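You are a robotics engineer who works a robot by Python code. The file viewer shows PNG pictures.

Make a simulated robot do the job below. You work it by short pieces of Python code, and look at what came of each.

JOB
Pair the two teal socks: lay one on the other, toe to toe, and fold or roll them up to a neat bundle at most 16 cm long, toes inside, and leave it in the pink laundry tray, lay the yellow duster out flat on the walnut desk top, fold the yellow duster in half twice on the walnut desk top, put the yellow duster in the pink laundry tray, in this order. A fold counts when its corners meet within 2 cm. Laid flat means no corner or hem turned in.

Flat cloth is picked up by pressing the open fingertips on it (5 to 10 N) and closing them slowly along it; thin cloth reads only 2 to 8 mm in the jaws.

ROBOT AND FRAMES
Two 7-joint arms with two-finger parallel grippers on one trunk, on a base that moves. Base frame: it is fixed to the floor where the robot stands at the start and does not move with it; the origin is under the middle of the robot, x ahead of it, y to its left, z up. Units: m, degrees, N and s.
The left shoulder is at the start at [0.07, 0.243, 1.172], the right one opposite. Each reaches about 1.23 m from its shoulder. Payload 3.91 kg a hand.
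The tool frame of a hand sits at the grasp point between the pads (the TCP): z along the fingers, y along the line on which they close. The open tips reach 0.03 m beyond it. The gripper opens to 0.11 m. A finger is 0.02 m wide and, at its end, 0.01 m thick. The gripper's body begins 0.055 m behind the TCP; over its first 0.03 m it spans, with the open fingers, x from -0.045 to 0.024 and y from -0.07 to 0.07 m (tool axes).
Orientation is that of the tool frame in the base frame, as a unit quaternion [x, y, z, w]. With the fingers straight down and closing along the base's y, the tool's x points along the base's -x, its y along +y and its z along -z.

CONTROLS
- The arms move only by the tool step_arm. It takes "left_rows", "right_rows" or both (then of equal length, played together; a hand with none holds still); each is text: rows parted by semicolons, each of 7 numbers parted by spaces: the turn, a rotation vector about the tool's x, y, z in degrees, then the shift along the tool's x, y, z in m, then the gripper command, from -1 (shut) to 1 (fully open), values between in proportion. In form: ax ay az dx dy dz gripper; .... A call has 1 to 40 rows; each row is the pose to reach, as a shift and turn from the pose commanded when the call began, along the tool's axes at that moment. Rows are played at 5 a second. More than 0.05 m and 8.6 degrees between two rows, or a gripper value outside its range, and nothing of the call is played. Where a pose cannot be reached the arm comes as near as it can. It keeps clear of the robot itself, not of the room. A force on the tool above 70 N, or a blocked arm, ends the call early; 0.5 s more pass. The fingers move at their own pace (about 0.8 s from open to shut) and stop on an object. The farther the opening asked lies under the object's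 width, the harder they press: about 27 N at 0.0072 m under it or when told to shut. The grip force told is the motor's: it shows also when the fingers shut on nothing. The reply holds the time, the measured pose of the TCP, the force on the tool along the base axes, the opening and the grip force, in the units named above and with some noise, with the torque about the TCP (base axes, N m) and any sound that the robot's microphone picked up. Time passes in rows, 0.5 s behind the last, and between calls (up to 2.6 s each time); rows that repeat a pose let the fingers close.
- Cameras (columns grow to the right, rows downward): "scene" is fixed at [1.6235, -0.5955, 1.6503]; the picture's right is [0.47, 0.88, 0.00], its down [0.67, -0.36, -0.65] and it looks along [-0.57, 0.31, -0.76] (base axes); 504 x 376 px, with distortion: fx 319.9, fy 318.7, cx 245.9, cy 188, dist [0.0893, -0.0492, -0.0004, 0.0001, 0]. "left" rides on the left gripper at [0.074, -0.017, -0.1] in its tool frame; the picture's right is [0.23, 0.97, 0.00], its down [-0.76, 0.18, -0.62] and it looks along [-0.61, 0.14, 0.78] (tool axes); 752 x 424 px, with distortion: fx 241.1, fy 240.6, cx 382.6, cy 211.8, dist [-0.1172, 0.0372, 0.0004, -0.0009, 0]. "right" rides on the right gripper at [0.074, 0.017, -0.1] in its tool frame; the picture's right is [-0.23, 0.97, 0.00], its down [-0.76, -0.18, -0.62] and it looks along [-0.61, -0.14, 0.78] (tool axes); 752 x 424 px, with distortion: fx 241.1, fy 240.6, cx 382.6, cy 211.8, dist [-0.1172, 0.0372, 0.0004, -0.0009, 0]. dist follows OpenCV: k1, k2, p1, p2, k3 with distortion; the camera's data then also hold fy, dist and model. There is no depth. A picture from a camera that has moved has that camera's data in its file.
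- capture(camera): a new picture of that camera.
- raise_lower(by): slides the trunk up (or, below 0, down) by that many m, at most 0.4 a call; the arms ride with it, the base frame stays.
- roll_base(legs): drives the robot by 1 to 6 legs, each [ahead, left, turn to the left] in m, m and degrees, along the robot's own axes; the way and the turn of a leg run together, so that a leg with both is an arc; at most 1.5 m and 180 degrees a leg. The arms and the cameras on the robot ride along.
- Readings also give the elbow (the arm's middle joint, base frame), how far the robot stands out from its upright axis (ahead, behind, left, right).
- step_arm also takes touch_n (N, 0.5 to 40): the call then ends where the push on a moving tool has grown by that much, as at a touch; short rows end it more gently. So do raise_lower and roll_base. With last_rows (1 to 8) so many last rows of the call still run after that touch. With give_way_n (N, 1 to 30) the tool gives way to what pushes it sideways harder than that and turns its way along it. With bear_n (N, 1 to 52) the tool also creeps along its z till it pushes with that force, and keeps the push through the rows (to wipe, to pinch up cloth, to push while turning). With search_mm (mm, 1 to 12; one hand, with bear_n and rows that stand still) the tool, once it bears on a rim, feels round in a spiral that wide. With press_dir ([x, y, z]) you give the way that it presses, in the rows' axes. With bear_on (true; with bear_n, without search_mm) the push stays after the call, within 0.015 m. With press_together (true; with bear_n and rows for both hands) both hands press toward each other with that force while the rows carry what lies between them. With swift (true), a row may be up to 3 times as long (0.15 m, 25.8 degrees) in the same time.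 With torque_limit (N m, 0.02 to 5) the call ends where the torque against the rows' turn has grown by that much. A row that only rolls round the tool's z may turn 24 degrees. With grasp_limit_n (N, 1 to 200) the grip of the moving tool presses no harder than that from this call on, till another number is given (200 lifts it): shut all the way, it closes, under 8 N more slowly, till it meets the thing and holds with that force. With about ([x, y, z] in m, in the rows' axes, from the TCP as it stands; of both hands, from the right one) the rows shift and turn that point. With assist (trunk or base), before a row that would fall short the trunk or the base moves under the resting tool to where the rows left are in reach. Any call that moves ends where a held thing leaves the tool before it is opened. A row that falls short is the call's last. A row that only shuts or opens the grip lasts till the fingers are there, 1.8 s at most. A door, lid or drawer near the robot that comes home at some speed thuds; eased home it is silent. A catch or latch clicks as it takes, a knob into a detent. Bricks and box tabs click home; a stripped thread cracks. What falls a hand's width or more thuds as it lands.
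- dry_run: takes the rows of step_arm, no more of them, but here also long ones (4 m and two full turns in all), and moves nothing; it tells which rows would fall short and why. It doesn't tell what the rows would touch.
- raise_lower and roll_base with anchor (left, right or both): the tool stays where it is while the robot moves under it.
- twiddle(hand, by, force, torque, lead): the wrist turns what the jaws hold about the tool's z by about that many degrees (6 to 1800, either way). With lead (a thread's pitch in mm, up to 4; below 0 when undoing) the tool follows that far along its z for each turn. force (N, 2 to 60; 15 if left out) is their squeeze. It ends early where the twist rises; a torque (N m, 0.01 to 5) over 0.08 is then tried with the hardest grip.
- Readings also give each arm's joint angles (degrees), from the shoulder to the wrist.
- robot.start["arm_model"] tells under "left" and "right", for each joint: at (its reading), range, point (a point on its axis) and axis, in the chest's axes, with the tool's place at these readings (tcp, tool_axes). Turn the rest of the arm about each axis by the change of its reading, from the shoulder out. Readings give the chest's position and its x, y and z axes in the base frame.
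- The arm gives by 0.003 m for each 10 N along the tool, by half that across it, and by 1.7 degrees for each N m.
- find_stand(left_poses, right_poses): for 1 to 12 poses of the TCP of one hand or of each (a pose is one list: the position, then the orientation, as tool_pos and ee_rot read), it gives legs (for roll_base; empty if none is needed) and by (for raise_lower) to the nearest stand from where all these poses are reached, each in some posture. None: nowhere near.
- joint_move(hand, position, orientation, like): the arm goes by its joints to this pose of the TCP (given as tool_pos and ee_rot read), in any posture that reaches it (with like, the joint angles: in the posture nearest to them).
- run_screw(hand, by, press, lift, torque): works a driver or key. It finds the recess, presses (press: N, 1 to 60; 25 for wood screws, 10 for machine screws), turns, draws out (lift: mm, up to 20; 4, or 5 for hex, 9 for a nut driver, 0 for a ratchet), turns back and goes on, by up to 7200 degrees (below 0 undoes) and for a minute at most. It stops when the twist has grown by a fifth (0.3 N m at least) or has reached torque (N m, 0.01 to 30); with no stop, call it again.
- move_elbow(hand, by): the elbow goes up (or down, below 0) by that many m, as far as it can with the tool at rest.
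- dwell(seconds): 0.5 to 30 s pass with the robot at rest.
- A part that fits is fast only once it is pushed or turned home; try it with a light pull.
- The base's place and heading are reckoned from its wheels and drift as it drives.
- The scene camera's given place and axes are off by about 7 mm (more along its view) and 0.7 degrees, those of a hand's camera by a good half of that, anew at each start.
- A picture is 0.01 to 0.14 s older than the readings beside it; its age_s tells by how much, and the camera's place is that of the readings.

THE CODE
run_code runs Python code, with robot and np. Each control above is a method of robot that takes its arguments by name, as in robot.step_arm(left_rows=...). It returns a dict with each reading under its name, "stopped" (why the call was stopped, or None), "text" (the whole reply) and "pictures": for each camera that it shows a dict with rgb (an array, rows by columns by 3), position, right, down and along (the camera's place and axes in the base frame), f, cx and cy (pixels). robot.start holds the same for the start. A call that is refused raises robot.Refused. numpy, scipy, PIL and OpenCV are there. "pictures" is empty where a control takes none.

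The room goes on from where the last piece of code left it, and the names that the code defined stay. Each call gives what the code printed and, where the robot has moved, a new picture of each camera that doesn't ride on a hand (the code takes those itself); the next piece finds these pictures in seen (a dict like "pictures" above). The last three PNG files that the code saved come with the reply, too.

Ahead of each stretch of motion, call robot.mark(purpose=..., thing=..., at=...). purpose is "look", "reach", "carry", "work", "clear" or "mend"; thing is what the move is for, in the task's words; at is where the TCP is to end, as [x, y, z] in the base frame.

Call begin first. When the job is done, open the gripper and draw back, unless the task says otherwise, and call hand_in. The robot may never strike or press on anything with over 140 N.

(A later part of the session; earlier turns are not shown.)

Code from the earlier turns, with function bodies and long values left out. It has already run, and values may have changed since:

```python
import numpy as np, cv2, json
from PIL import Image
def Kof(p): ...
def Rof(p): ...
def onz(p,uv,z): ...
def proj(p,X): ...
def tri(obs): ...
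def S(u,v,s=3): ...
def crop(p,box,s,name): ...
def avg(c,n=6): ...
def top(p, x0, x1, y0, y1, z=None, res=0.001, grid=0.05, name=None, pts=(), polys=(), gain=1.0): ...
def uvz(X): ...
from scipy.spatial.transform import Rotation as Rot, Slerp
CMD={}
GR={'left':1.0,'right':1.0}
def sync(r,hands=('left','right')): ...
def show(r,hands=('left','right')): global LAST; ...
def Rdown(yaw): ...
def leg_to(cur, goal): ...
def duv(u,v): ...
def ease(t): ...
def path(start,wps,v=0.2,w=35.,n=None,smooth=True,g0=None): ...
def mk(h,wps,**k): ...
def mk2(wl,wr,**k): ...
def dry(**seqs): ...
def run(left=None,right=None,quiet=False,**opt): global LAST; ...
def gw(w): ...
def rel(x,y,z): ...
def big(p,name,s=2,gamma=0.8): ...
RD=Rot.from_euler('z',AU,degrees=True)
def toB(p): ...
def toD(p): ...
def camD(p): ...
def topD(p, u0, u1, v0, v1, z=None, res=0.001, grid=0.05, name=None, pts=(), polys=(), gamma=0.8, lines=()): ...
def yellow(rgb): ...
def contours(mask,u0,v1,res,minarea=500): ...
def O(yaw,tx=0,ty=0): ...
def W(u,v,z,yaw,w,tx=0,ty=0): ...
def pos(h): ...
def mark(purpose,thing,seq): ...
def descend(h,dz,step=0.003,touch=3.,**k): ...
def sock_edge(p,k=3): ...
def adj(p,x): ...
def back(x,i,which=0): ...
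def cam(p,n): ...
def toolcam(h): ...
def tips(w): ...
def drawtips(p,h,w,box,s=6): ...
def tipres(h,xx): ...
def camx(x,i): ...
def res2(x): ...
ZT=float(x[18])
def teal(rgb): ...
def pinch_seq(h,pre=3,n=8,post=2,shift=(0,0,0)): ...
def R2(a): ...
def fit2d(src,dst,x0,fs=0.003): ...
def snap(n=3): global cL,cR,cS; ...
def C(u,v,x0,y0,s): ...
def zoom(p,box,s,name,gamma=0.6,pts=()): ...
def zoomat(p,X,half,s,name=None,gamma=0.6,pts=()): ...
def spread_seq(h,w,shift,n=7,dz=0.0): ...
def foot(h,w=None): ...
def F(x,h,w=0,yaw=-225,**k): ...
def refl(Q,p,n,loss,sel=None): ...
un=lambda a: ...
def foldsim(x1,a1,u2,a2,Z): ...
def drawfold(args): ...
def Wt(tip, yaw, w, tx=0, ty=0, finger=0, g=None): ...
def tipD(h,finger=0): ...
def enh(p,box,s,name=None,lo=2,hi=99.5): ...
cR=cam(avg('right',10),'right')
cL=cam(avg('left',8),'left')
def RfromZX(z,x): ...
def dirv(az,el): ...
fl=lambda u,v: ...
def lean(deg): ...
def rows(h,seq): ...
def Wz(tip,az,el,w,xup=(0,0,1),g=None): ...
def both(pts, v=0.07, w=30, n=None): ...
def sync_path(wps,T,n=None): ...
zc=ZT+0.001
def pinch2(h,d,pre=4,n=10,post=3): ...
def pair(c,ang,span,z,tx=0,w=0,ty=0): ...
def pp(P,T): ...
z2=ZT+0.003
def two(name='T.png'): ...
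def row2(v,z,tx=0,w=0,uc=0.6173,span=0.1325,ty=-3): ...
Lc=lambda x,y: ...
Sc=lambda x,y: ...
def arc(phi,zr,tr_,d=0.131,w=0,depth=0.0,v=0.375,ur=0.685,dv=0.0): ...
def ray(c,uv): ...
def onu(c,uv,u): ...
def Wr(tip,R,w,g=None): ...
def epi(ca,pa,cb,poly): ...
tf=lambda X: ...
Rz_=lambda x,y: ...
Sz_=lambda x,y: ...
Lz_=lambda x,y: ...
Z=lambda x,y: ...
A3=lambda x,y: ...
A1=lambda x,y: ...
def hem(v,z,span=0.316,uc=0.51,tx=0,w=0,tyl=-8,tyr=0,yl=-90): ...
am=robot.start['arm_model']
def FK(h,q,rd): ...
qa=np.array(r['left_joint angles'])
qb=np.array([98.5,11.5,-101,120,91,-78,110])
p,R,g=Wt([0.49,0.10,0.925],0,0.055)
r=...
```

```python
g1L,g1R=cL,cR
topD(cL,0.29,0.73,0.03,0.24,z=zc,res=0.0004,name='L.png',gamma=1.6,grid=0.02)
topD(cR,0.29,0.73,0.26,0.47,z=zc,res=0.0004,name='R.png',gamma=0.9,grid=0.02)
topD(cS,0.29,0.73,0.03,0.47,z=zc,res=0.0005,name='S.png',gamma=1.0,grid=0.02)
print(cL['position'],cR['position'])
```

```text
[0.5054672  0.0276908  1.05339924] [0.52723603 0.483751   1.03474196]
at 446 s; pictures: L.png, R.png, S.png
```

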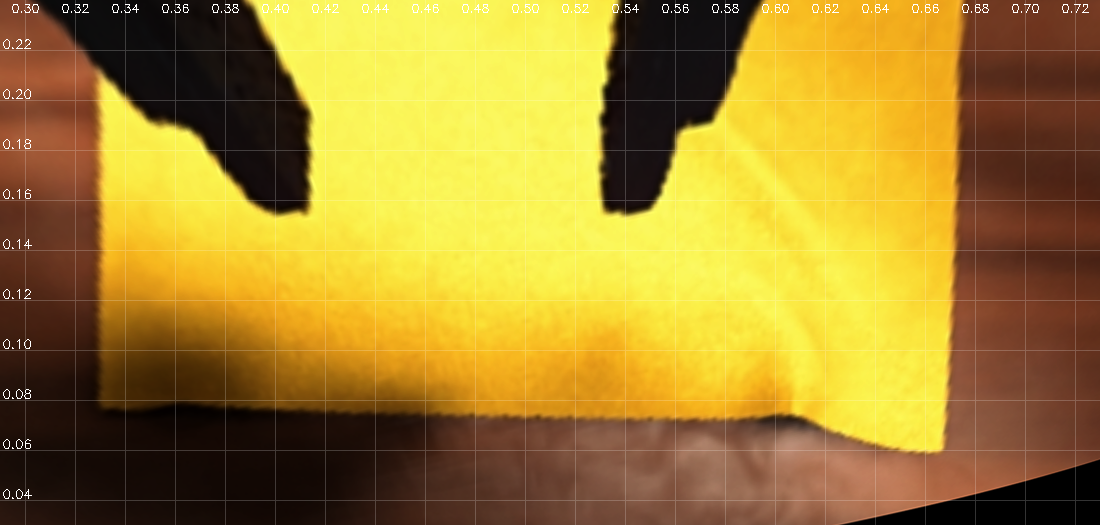

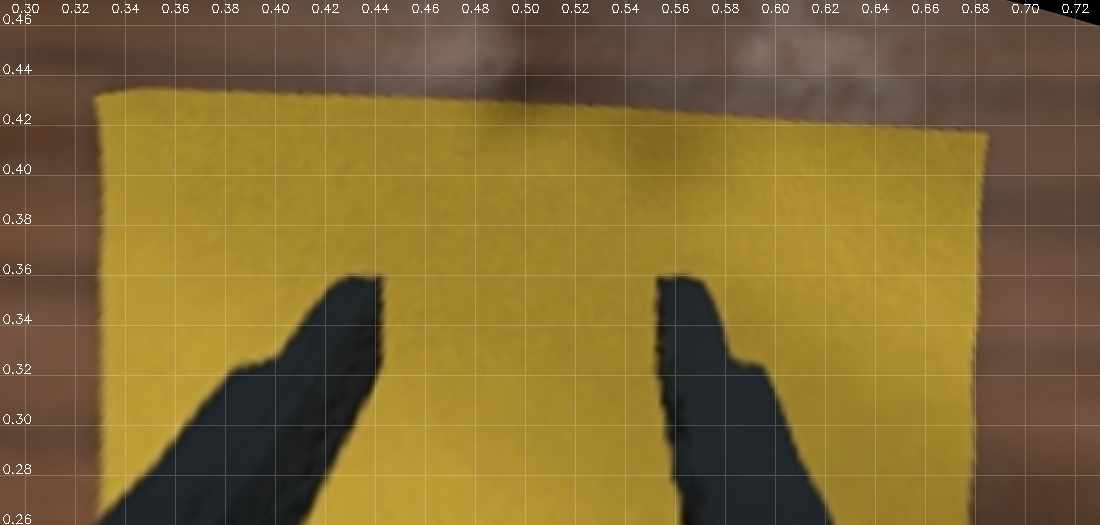

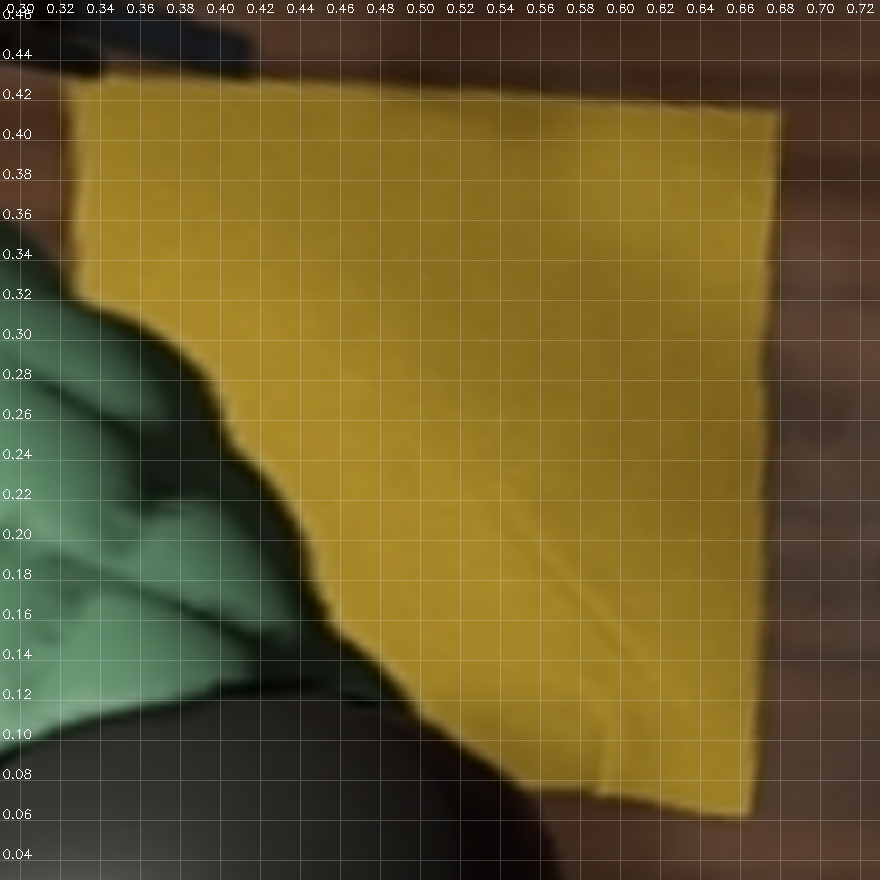

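```python
q=sync_path(dict(left=[Wt([0.502,0.0925,0.789],-0.8,0.055)],right=[Wt([0.506,0.410,0.789],-180.8,0.055)]),[0,1.6])
robot.mark(purpose='reach',thing='yellow duster',at=list(q['right'][-1][0]))
r=run(**q)
snap(6)
print(tipD('left'),tipD('right'))
def ends1():
    topD(cL,0.29,0.73,0.03,0.19,z=zc,res=0.0004,gamma=1.2,grid=0.02,polys=foot('left')); a=topD.im
    topD(cR,0.29,0.73,0.31,0.47,z=zc,res=0.0004,gamma=0.9,grid=0.02,polys=foot('right')); b=topD.im
    Image.fromarray(np.vstack([b,a])).save('T.png')
ends1()
```

```text
t 448.1 stopped: None | base [0.4954, -0.8487, 71.3]
  left [0.8103, -0.4176, 0.819] F [-0.1, 0.1, -0.2] w 0.0543 g 0.0 q [87.3, 11.2, -108.4, 116.6, 78.4, -74.5, 106.2] elb [0.3936, -0.1728, 1.1552]
  right [0.9183, -0.1174, 0.8197] F [0.2, 0.2, -0.3] w 0.0547 g 0.0 q [91.7, 36.0, -111.3, 93.1, -90.4, 69.2, 58.2] elb [1.1708, -0.5214, 1.1938]
   ["left joints allow a turn about the tool's z of: [270.0, -70.0]", "right joints allow a turn about the tool's z of: [110.0, -220.0]", 'stops so far: 1']
[0.50133748 0.09163005 0.78900006] [0.50473584 0.41073166 0.78970006]
at 448 s; pictures: scene, T.png
```

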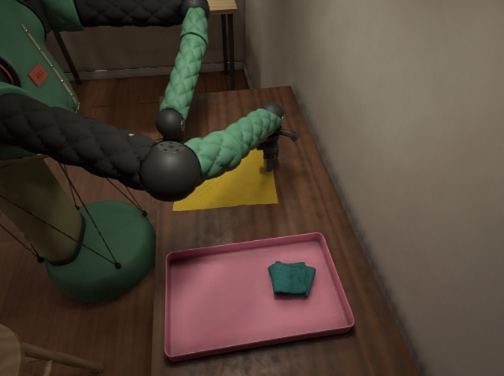

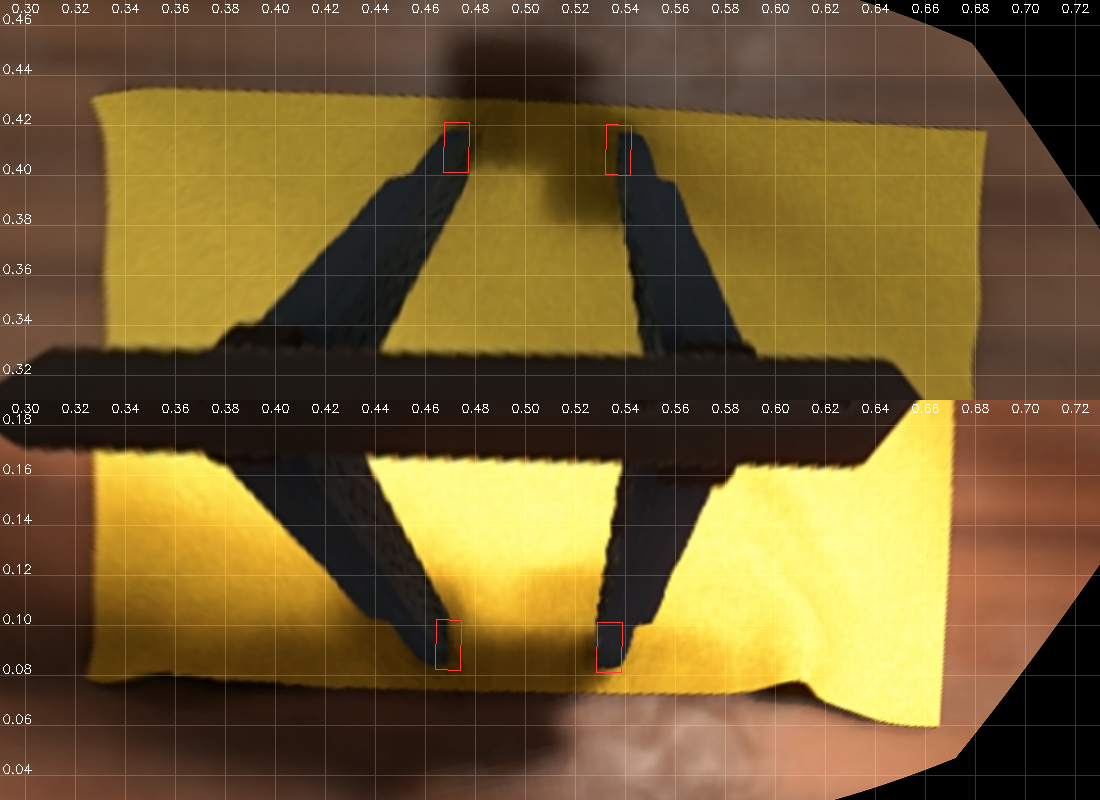

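```python
sl=pinch2('left',[0,0.001,0],post=1); sr=pinch2('right',[-0.002,0,0],post=1)
robot.mark(purpose='reach',thing='yellow duster',at=list(sr[-1][0]-np.array([0,0,0.006])))
r=run(left=sl,right=sr,bear_n=9)
snap(6)
print(tipD('left'),tipD('right'))
ends1()
```

```text
t 456.2 stopped: None | base [0.4954, -0.8486, 71.3]
  left [0.8109, -0.4163, 0.8113] F [-0.8, 2.2, 7.5] w 0.0061 g 3.4 q [86.7, 11.1, -108.7, 116.0, 77.6, -74.3, 105.8] elb [0.3982, -0.1745, 1.1495]
  right [0.9164, -0.1177, 0.8119] F [2.0, 0.1, 10.4] w 0.0044 g 3.3 q [90.9, 35.6, -111.3, 92.6, -91.1, 68.8, 58.5] elb [1.1696, -0.5174, 1.1881]
   ["left joints allow a turn about the tool's z of: [280.0, -70.0]", "right joints allow a turn about the tool's z of: [110.0, -220.0]", 'stops so far: 1']
[0.50151238 0.09310359 0.7813    ] [0.50304774 0.41004037 0.78190108]
at 456 s; pictures: scene, T.png
```

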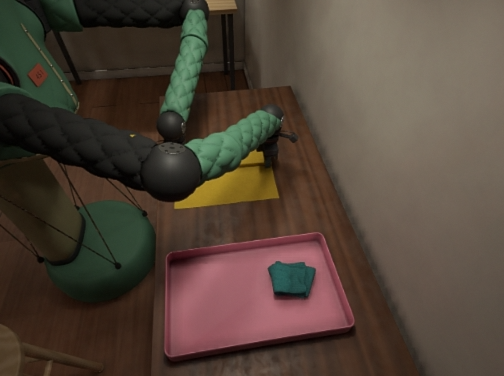

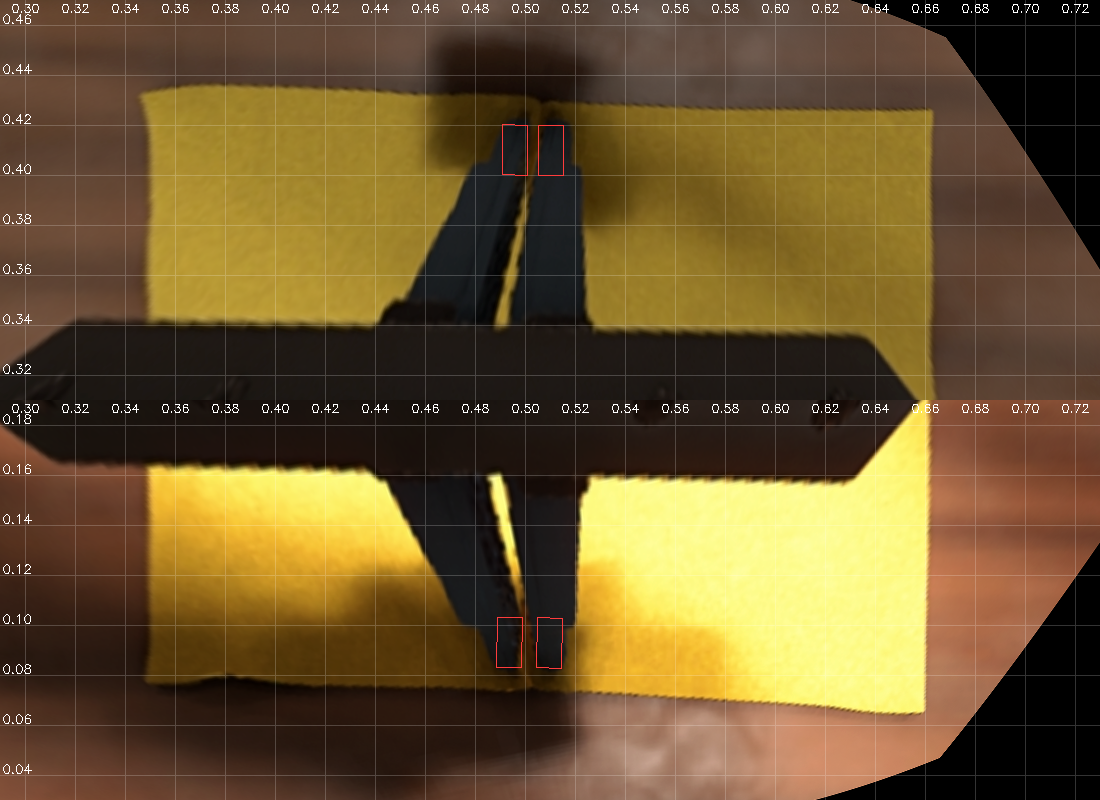

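```python
vc=0.2516; sp=0.3175
P=[pair((0.500,vc),-0.3,sp,0.82),pair((0.488,vc+0.003),0,sp,0.895),pair((0.47,0.258),0,sp,0.956)]
q=pp(P,[0,0.8,1.8,2.8])
robot.mark(purpose='work',thing='yellow duster',at=list(q['right'][-1][0]))
r=run(**q)
snap(3)
zoom(cL,(290,60,470,220),5,'L.png',0.8); zoom(cR,(290,60,470,220),5,'R.png',0.7)
zoom(cS,(140,70,300,210),6,'S.png',0.7)
```

```text
t 459.8 stopped: None | base [0.4954, -0.8486, 71.3]
  left [0.7834, -0.4002, 0.9837] F [-0.9, 0.2, 0.2] w 0.0025 g 27.3 q [97.1, 16.6, -98.0, 122.2, 92.2, -81.4, 105.0] elb [0.3451, -0.1688, 1.256]
  right [0.8869, -0.0976, 0.9807] F [-0.3, -0.2, -0.1] w 0.0025 g 27.0 q [100.2, 34.7, -105.8, 94.0, -82.2, 79.7, 57.7] elb [1.1601, -0.5154, 1.267]
   ["left joints allow a turn about the tool's z of: [270.0, -70.0]", "right joints allow a turn about the tool's z of: [130.0, -230.0]", 'stops so far: 1']
at 460 s; pictures: scene, L.png, R.png, S.png
```

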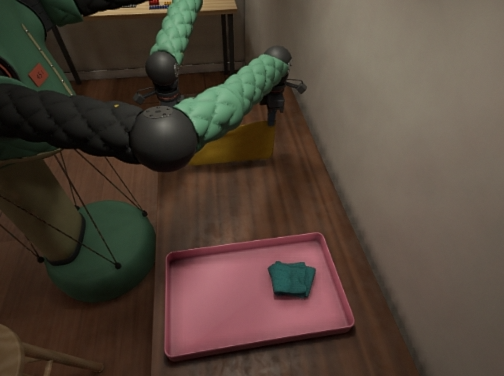

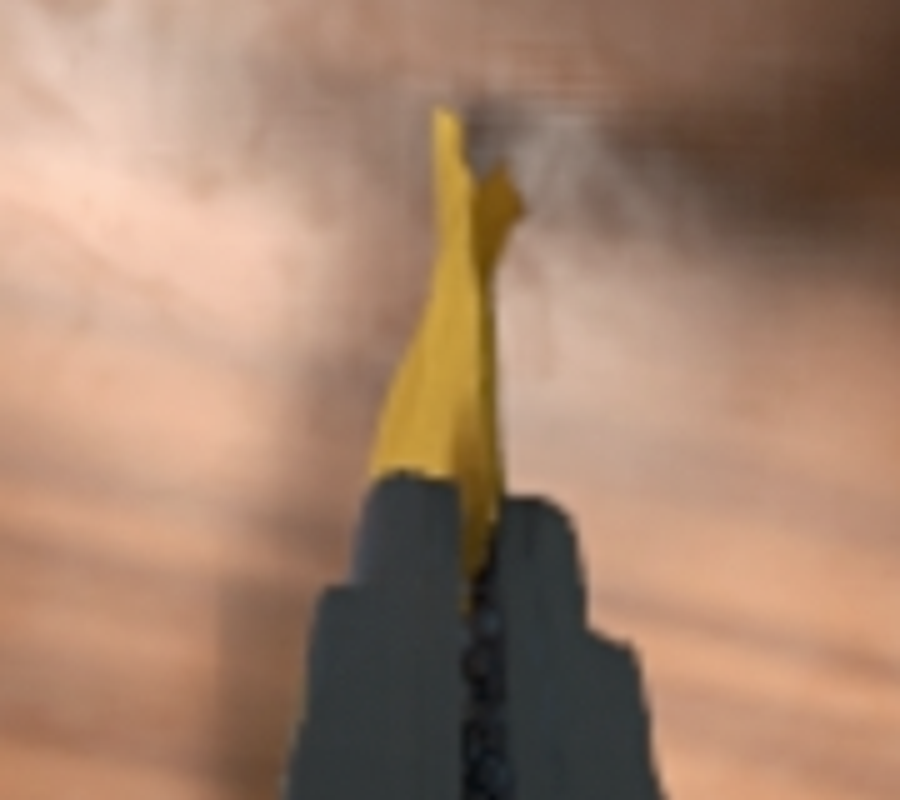

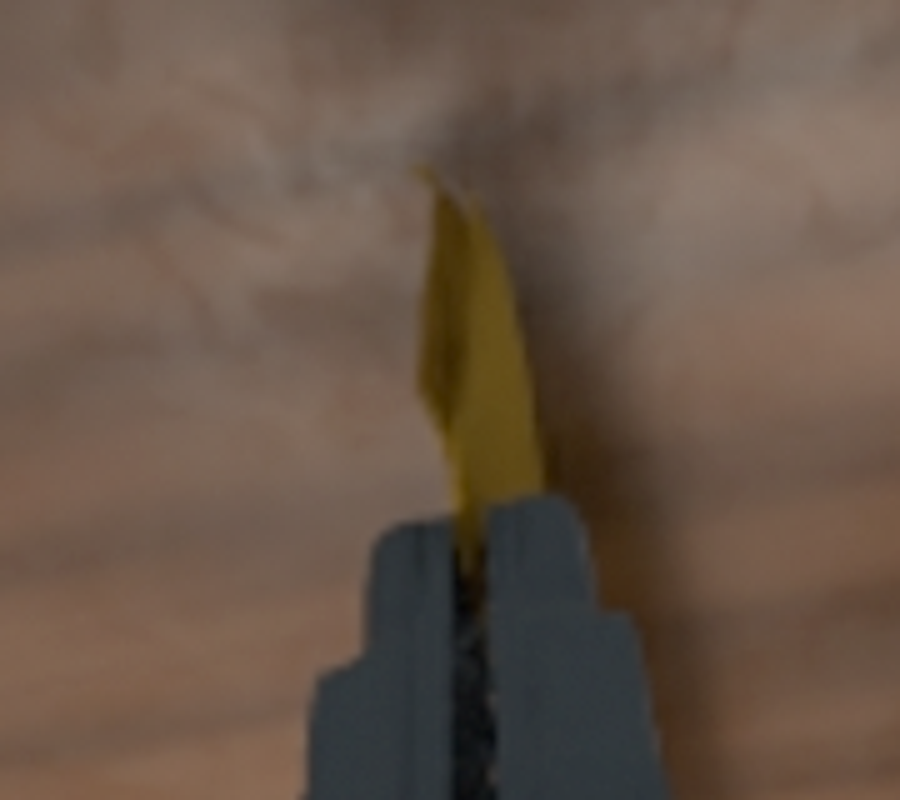

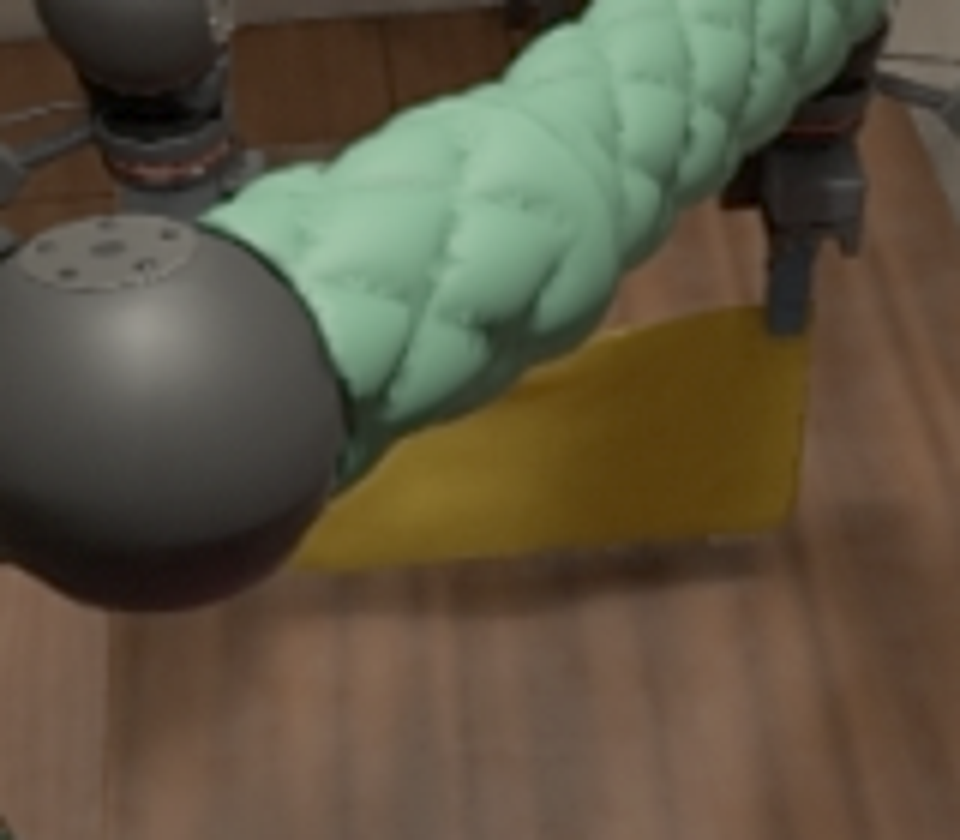

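```python
vc=0.258; sp=0.3185
P=[pair((0.50,vc),0,sp,0.954,-2),pair((0.535,vc),0,sp,0.944,-6),pair((0.572,vc),0,sp,0.918,-12),pair((0.63,vc),0,sp,0.864,-21),pair((0.688,vc),0,sp,0.802,-30)]
q=pp(P,[0,0.45,0.95,1.55,2.55,3.6])
dry(**q)
robot.mark(purpose='work',thing='yellow duster',at=list(q['right'][-1][0]))
r=run(**q)
snap(6)
topD(cL,0.48,0.74,0.04,0.24,z=ZT+0.003,res=0.0003,name='L.png',gamma=1.0,grid=0.02)
topD(cR,0.48,0.74,0.28,0.48,z=ZT+0.003,res=0.0003,name='R.png',gamma=0.9,grid=0.02)
zoom(cS,(170,140,310,230),7,'S.png',0.7)
```

```text
DRY every row is in reach
t 464.9 stopped: None | base [0.4953, -0.8486, 71.3]
  left [1.0026, -0.4769, 0.8259] F [0.9, 0.1, 1.3] w 0.0025 g 27.2 q [88.7, -20.8, -111.7, 81.1, 97.4, -97.8, 101.1] elb [0.6612, -0.3114, 1.1759]
  right [1.1064, -0.1764, 0.8244] F [0.1, -0.3, 1.5] w 0.0025 g 27.0 q [80.3, 56.1, -97.9, 87.0, -65.9, 59.9, 20.8] elb [1.2591, -0.6897, 1.1426]
   ["left joints allow a turn about the tool's z of: [270.0, -70.0]", "right joints allow a turn about the tool's z of: [170.0, -190.0]", 'stops so far: 1']
at 465 s; pictures: scene, L.png, R.png, S.png
```

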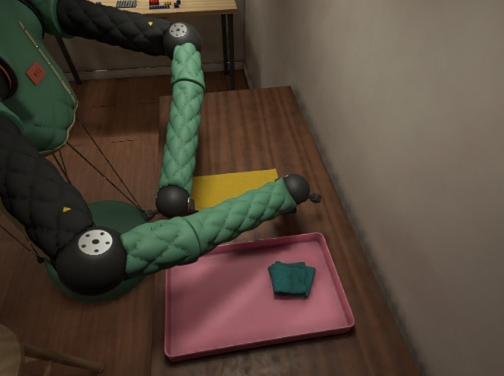

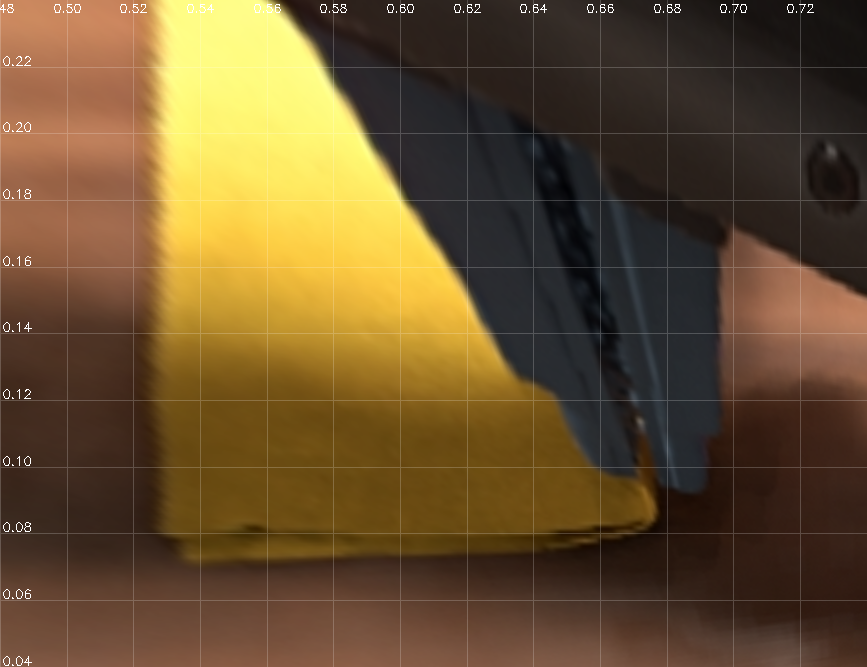

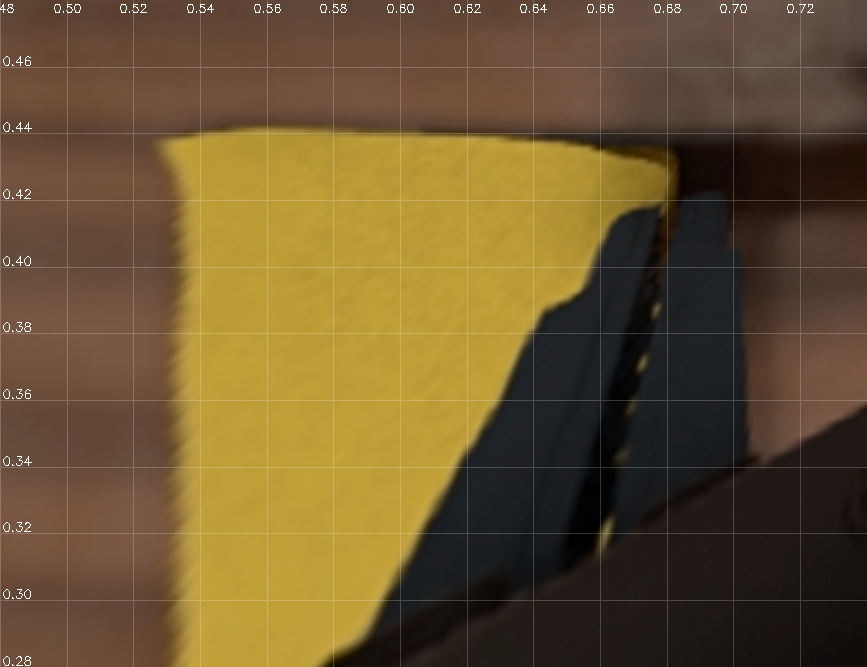

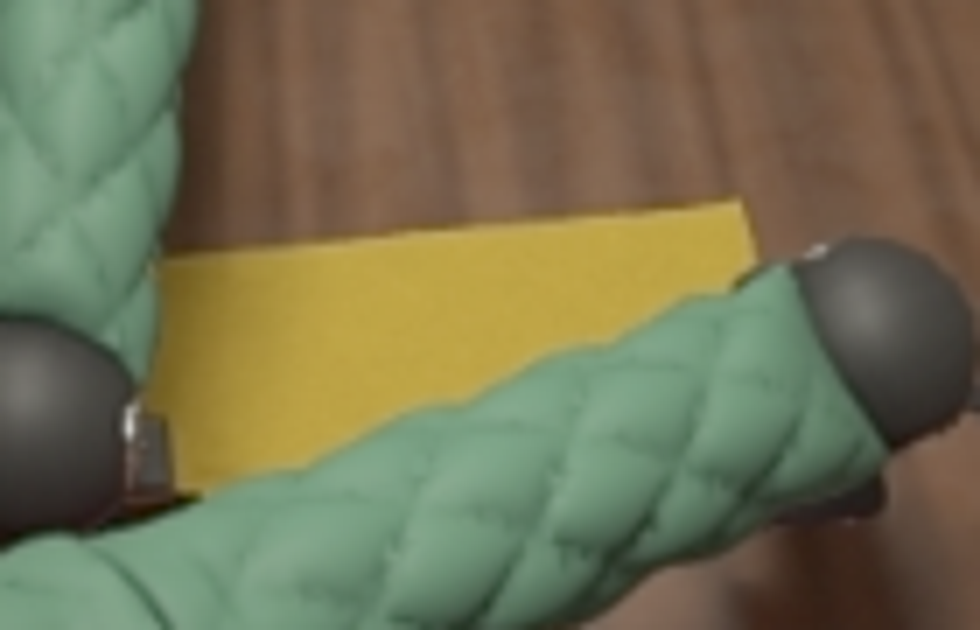

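```python
P=[pair((0.695,vc),0,sp,0.805,-30,0.03),pair((0.716,vc),0,sp,0.828,-26,0.04),pair((0.708,vc),-4,0.313,0.865,-18,0.048)]
q=pp(P,[0,0.7,1.3,1.8])
robot.mark(purpose='clear',thing='yellow duster',at=list(q['right'][-1][0]))
r=run(**q,quiet=True); print(r['stopped'])
snap(4); f1L,f1R=cL,cR
P=[pair((0.68,vc),-22,0.285,0.89,-9,0.06,-1),pair((0.635,vc),-58,0.22,0.905,0,0.075,-3),pair((0.618,vc),-90,0.15,0.895,0,0.09,-3)]
q=pp(P,[0,0.6,1.5,2.4])
dry(**q)
robot.mark(purpose='reach',thing='yellow duster',at=list(q['right'][-1][0]))
r=run(**q)
snap(6)
topD(cL,0.46,0.78,0.04,0.48,z=z2,res=0.0004,name='L.png',gamma=1.6,grid=0.02)
topD(cR,0.46,0.78,0.04,0.48,z=z2,res=0.0004,name='R.png',gamma=0.9,grid=0.02)
zoom(cS,(140,90,320,240),5,'S.png',0.7)
print(tipD('left'),tipD('right'),cL['position'],cR['position'])
```

```text
None
DRY every row is in reach
t 471.5 stopped: None | base [0.4954, -0.8486, 71.3]
  left [0.9028, -0.2723, 0.9212] F [0.2, 1.1, -0.6] w 0.0898 g 0.1 q [90.1, 10.2, -100.5, 97.8, 88.5, -76.7, -2.4] elb [0.4098, -0.1716, 1.211]
  right [1.0482, -0.3207, 0.922] F [0.3, -0.7, 1.0] w 0.0902 g 0.0 q [94.2, 64.7, -106.1, 116.1, -92.2, 75.6, 141.5] elb [1.2836, -0.7631, 1.2223]
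   ["left joints allow a turn about the tool's z of: [160.0, -170.0]", "right joints allow a turn about the tool's z of: [30.0, -310.0]", 'stops so far: 1']
[0.54232199 0.25915683 0.89122863] [0.69256438 0.26123532 0.89204755] [0.46527397 0.24487697 1.01716927] [0.77461187 0.24566029 1.01709487]
at 472 s; pictures: scene, L.png, R.png, S.png
```

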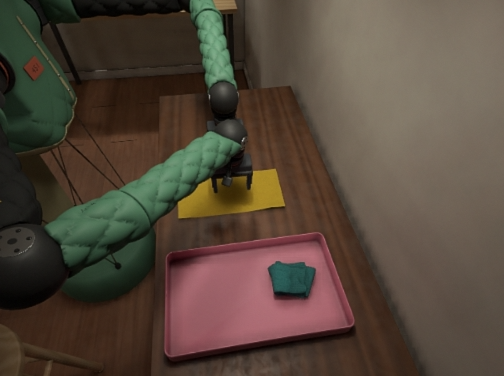

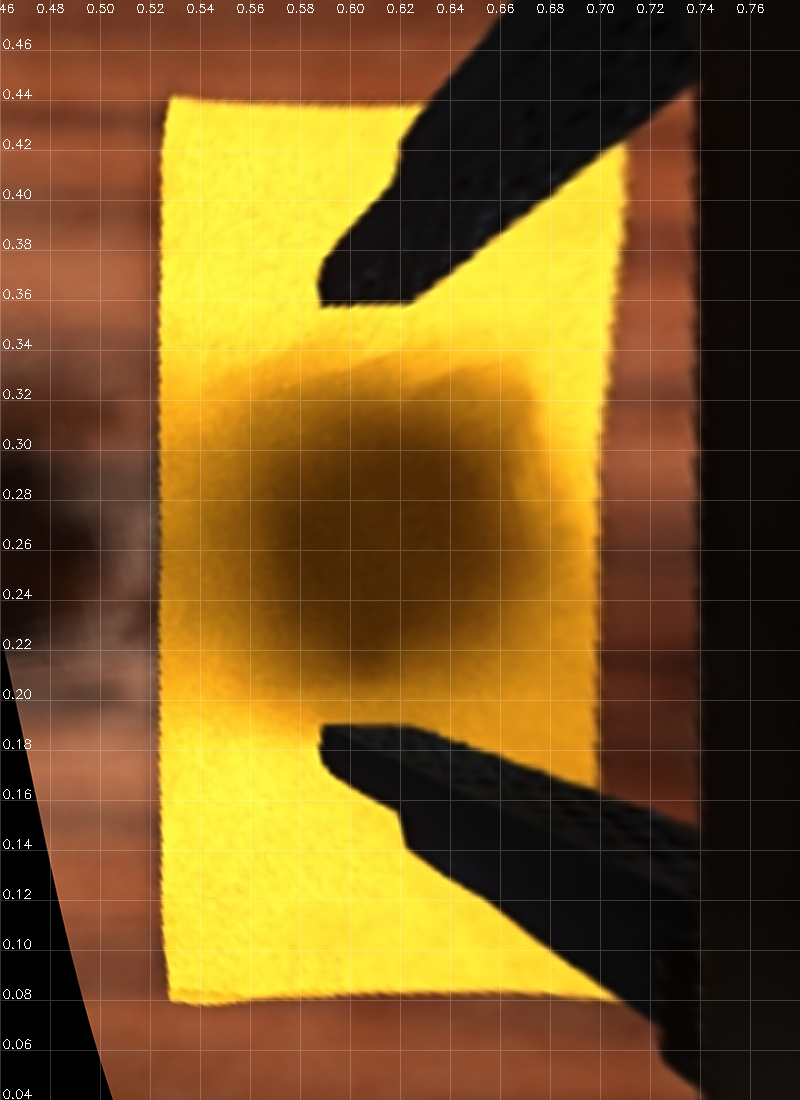

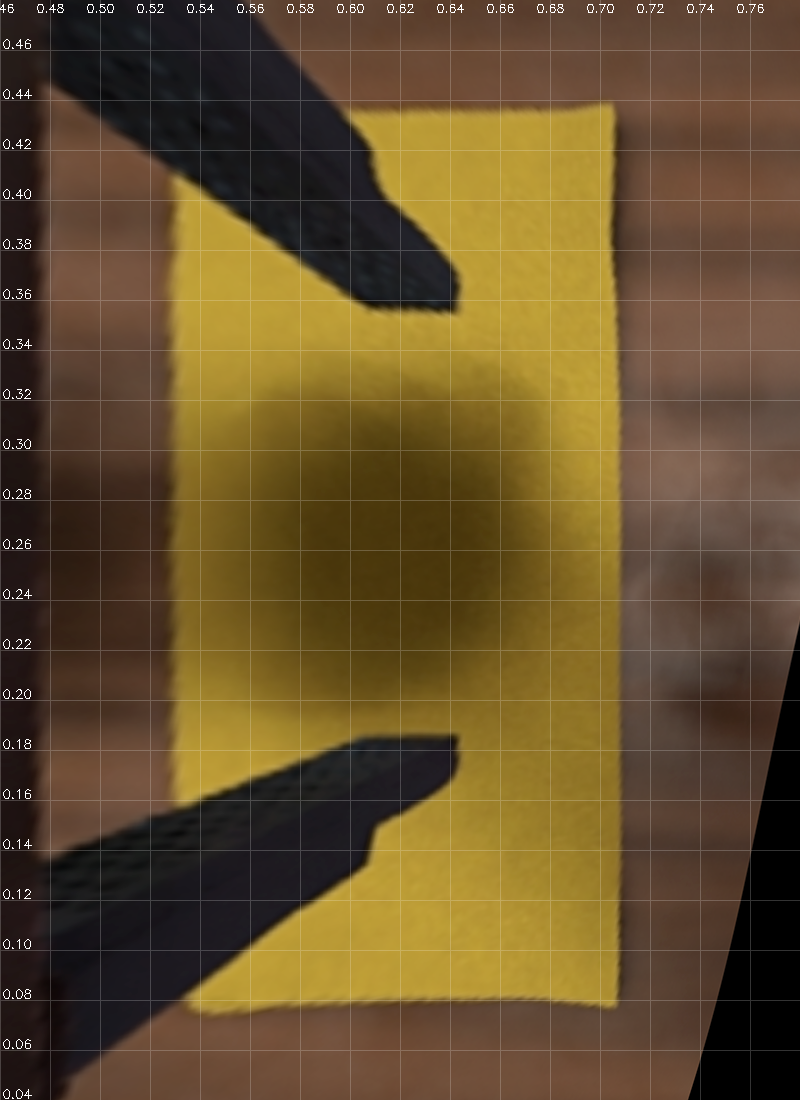

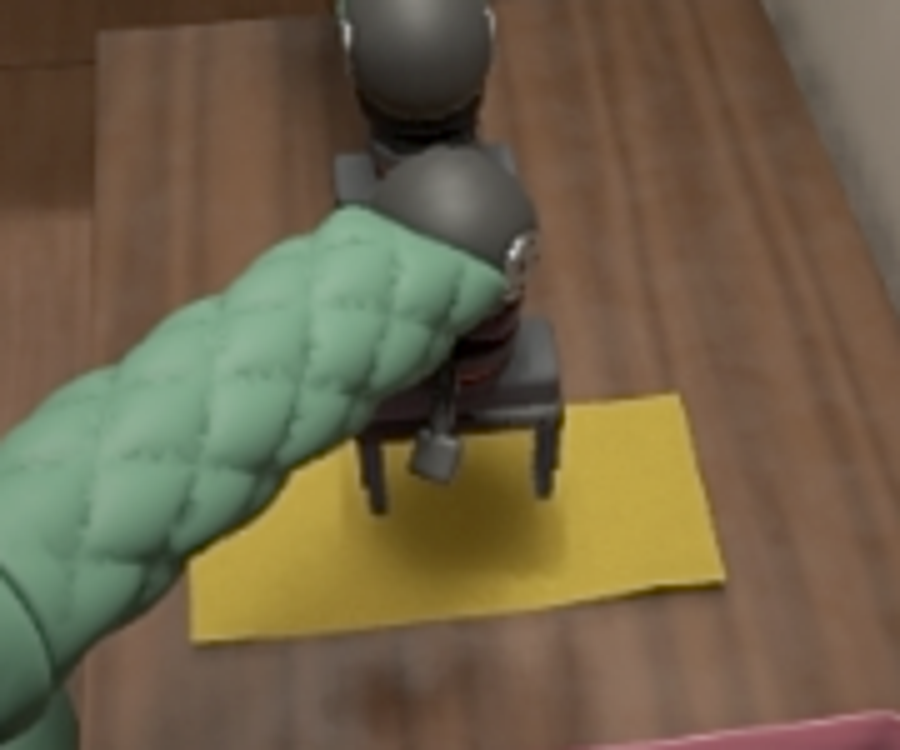

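```python
q=sync_path(dict(left=[Wt([0.547,0.2592,0.792],-90,0.09,ty=0)],right=[Wt([0.686,0.2585,0.792],-270,0.09,ty=-3)]),[0,1.4])
dry(**q)
robot.mark(purpose='reach',thing='yellow duster',at=list(q['right'][-1][0]))
r=run(**q)
snap(6)
print(tipD('left'),tipD('right'))
def two(name='T.png'):
    topD(cL,0.48,0.66,0.06,0.46,z=z2,res=0.0004,gamma=1.5,grid=0.02,polys=foot('left')); a=topD.im
    topD(cR,0.58,0.76,0.06,0.46,z=z2,res=0.0004,gamma=0.8,grid=0.02,polys=foot('right')); b=topD.im
    Image.fromarray(np.hstack([a,b])).save(name)
two(); big(cL,'L.png',2,1.3)
```

```text
DRY every row is in reach
t 473.8 stopped: None | base [0.4954, -0.8486, 71.3]
  left [0.9079, -0.2757, 0.8188] F [-0.2, 0.2, -0.5] w 0.0898 g 0.0 q [85.3, 7.4, -105.9, 93.5, 83.7, -73.8, -2.4] elb [0.4329, -0.1874, 1.1613]
  right [1.0402, -0.3207, 0.8194] F [-1.3, 0.5, -0.3] w 0.0902 g 0.2 q [87.9, 61.9, -110.1, 113.1, -98.2, 67.8, 142.8] elb [1.279, -0.7384, 1.1926]
   ["left joints allow a turn about the tool's z of: [160.0, -180.0]", "right joints allow a turn about the tool's z of: [30.0, -310.0]", 'stops so far: 1']
[0.54683474 0.25774217 0.78880024] [0.68500818 0.25860782 0.78944755]
at 474 s; pictures: scene, T.png, L.png
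```

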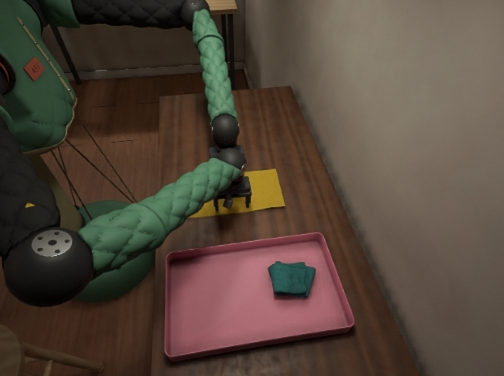

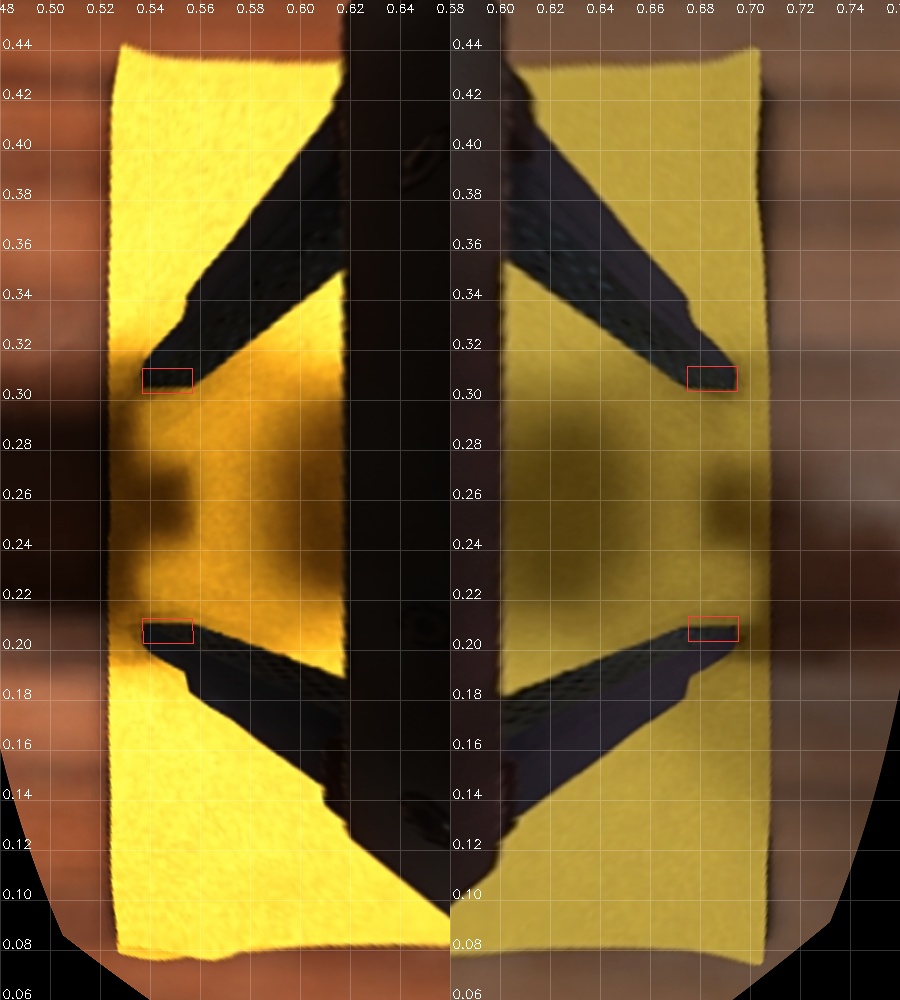

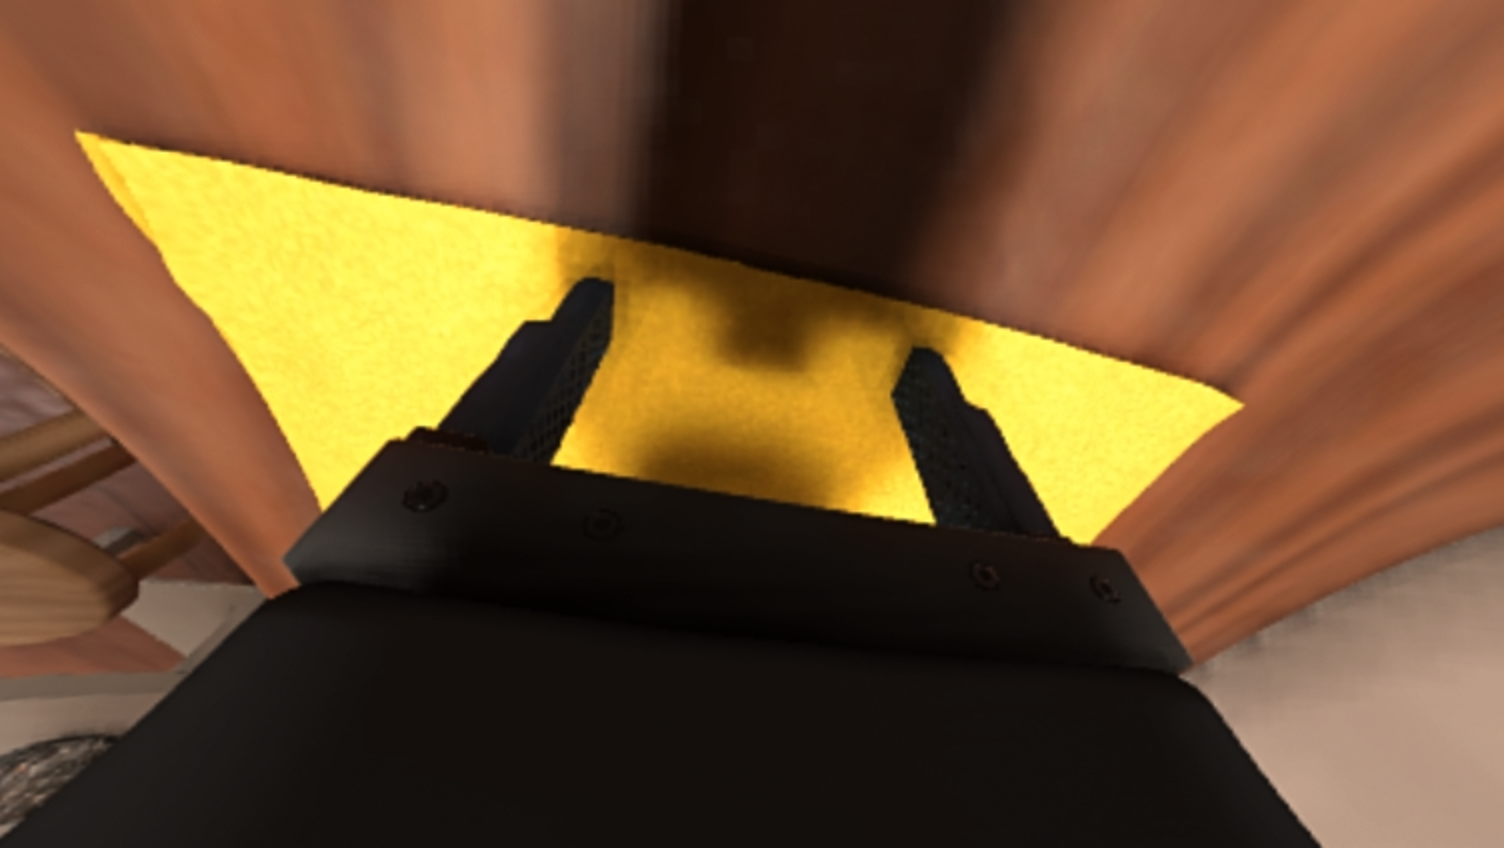

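```python
def squeeze(h,d,w1,pre=4,n=9):
    p,R=CMD[h]; p=p+RD.apply(np.array(d,float)); g0=GR[h]; g1=gw(w1)
    return [(p,R,g0)]*pre+[(p,R,g0+(g1-g0)*(i+1)/n) for i in range(n)]
sl=squeeze('left',[0,0,0],0.022); sr=squeeze('right',[0,0.001,0],0.022)
robot.mark(purpose='reach',thing='yellow duster',at=list(sr[-1][0]-np.array([0,0,0.007])))
r=run(left=sl,right=sr,bear_n=10)
snap(6)
print(tipD('left'),tipD('right'))
two(); zoom(cL,(320,100,450,230),7,'L.png',0.6); zoom(cR,(320,100,450,230),7,'R.png',0.6)
```

```text
t 477.5 stopped: None | base [0.4954, -0.8487, 71.3]
  left [0.9092, -0.2757, 0.812] F [1.1, -1.0, 10.0] w 0.0192 g 2.4 q [84.7, 7.1, -106.0, 92.9, 83.1, -73.7, -2.5] elb [0.4369, -0.1835, 1.1536]
  right [1.0393, -0.3173, 0.8115] F [1.5, -2.1, 11.0] w 0.0205 g 0.9 q [87.1, 61.3, -109.9, 112.3, -98.6, 67.7, 142.8] elb [1.276, -0.7343, 1.1865]
   ["left joints allow a turn about the tool's z of: [160.0, -180.0]", "right joints allow a turn about the tool's z of: [30.0, -310.0]", 'stops so far: 1']
[0.54805248 0.25822818 0.7820003 ] [0.68317957 0.26142695 0.78154059]
at 478 s; pictures: scene, T.png, L.png, R.png
```

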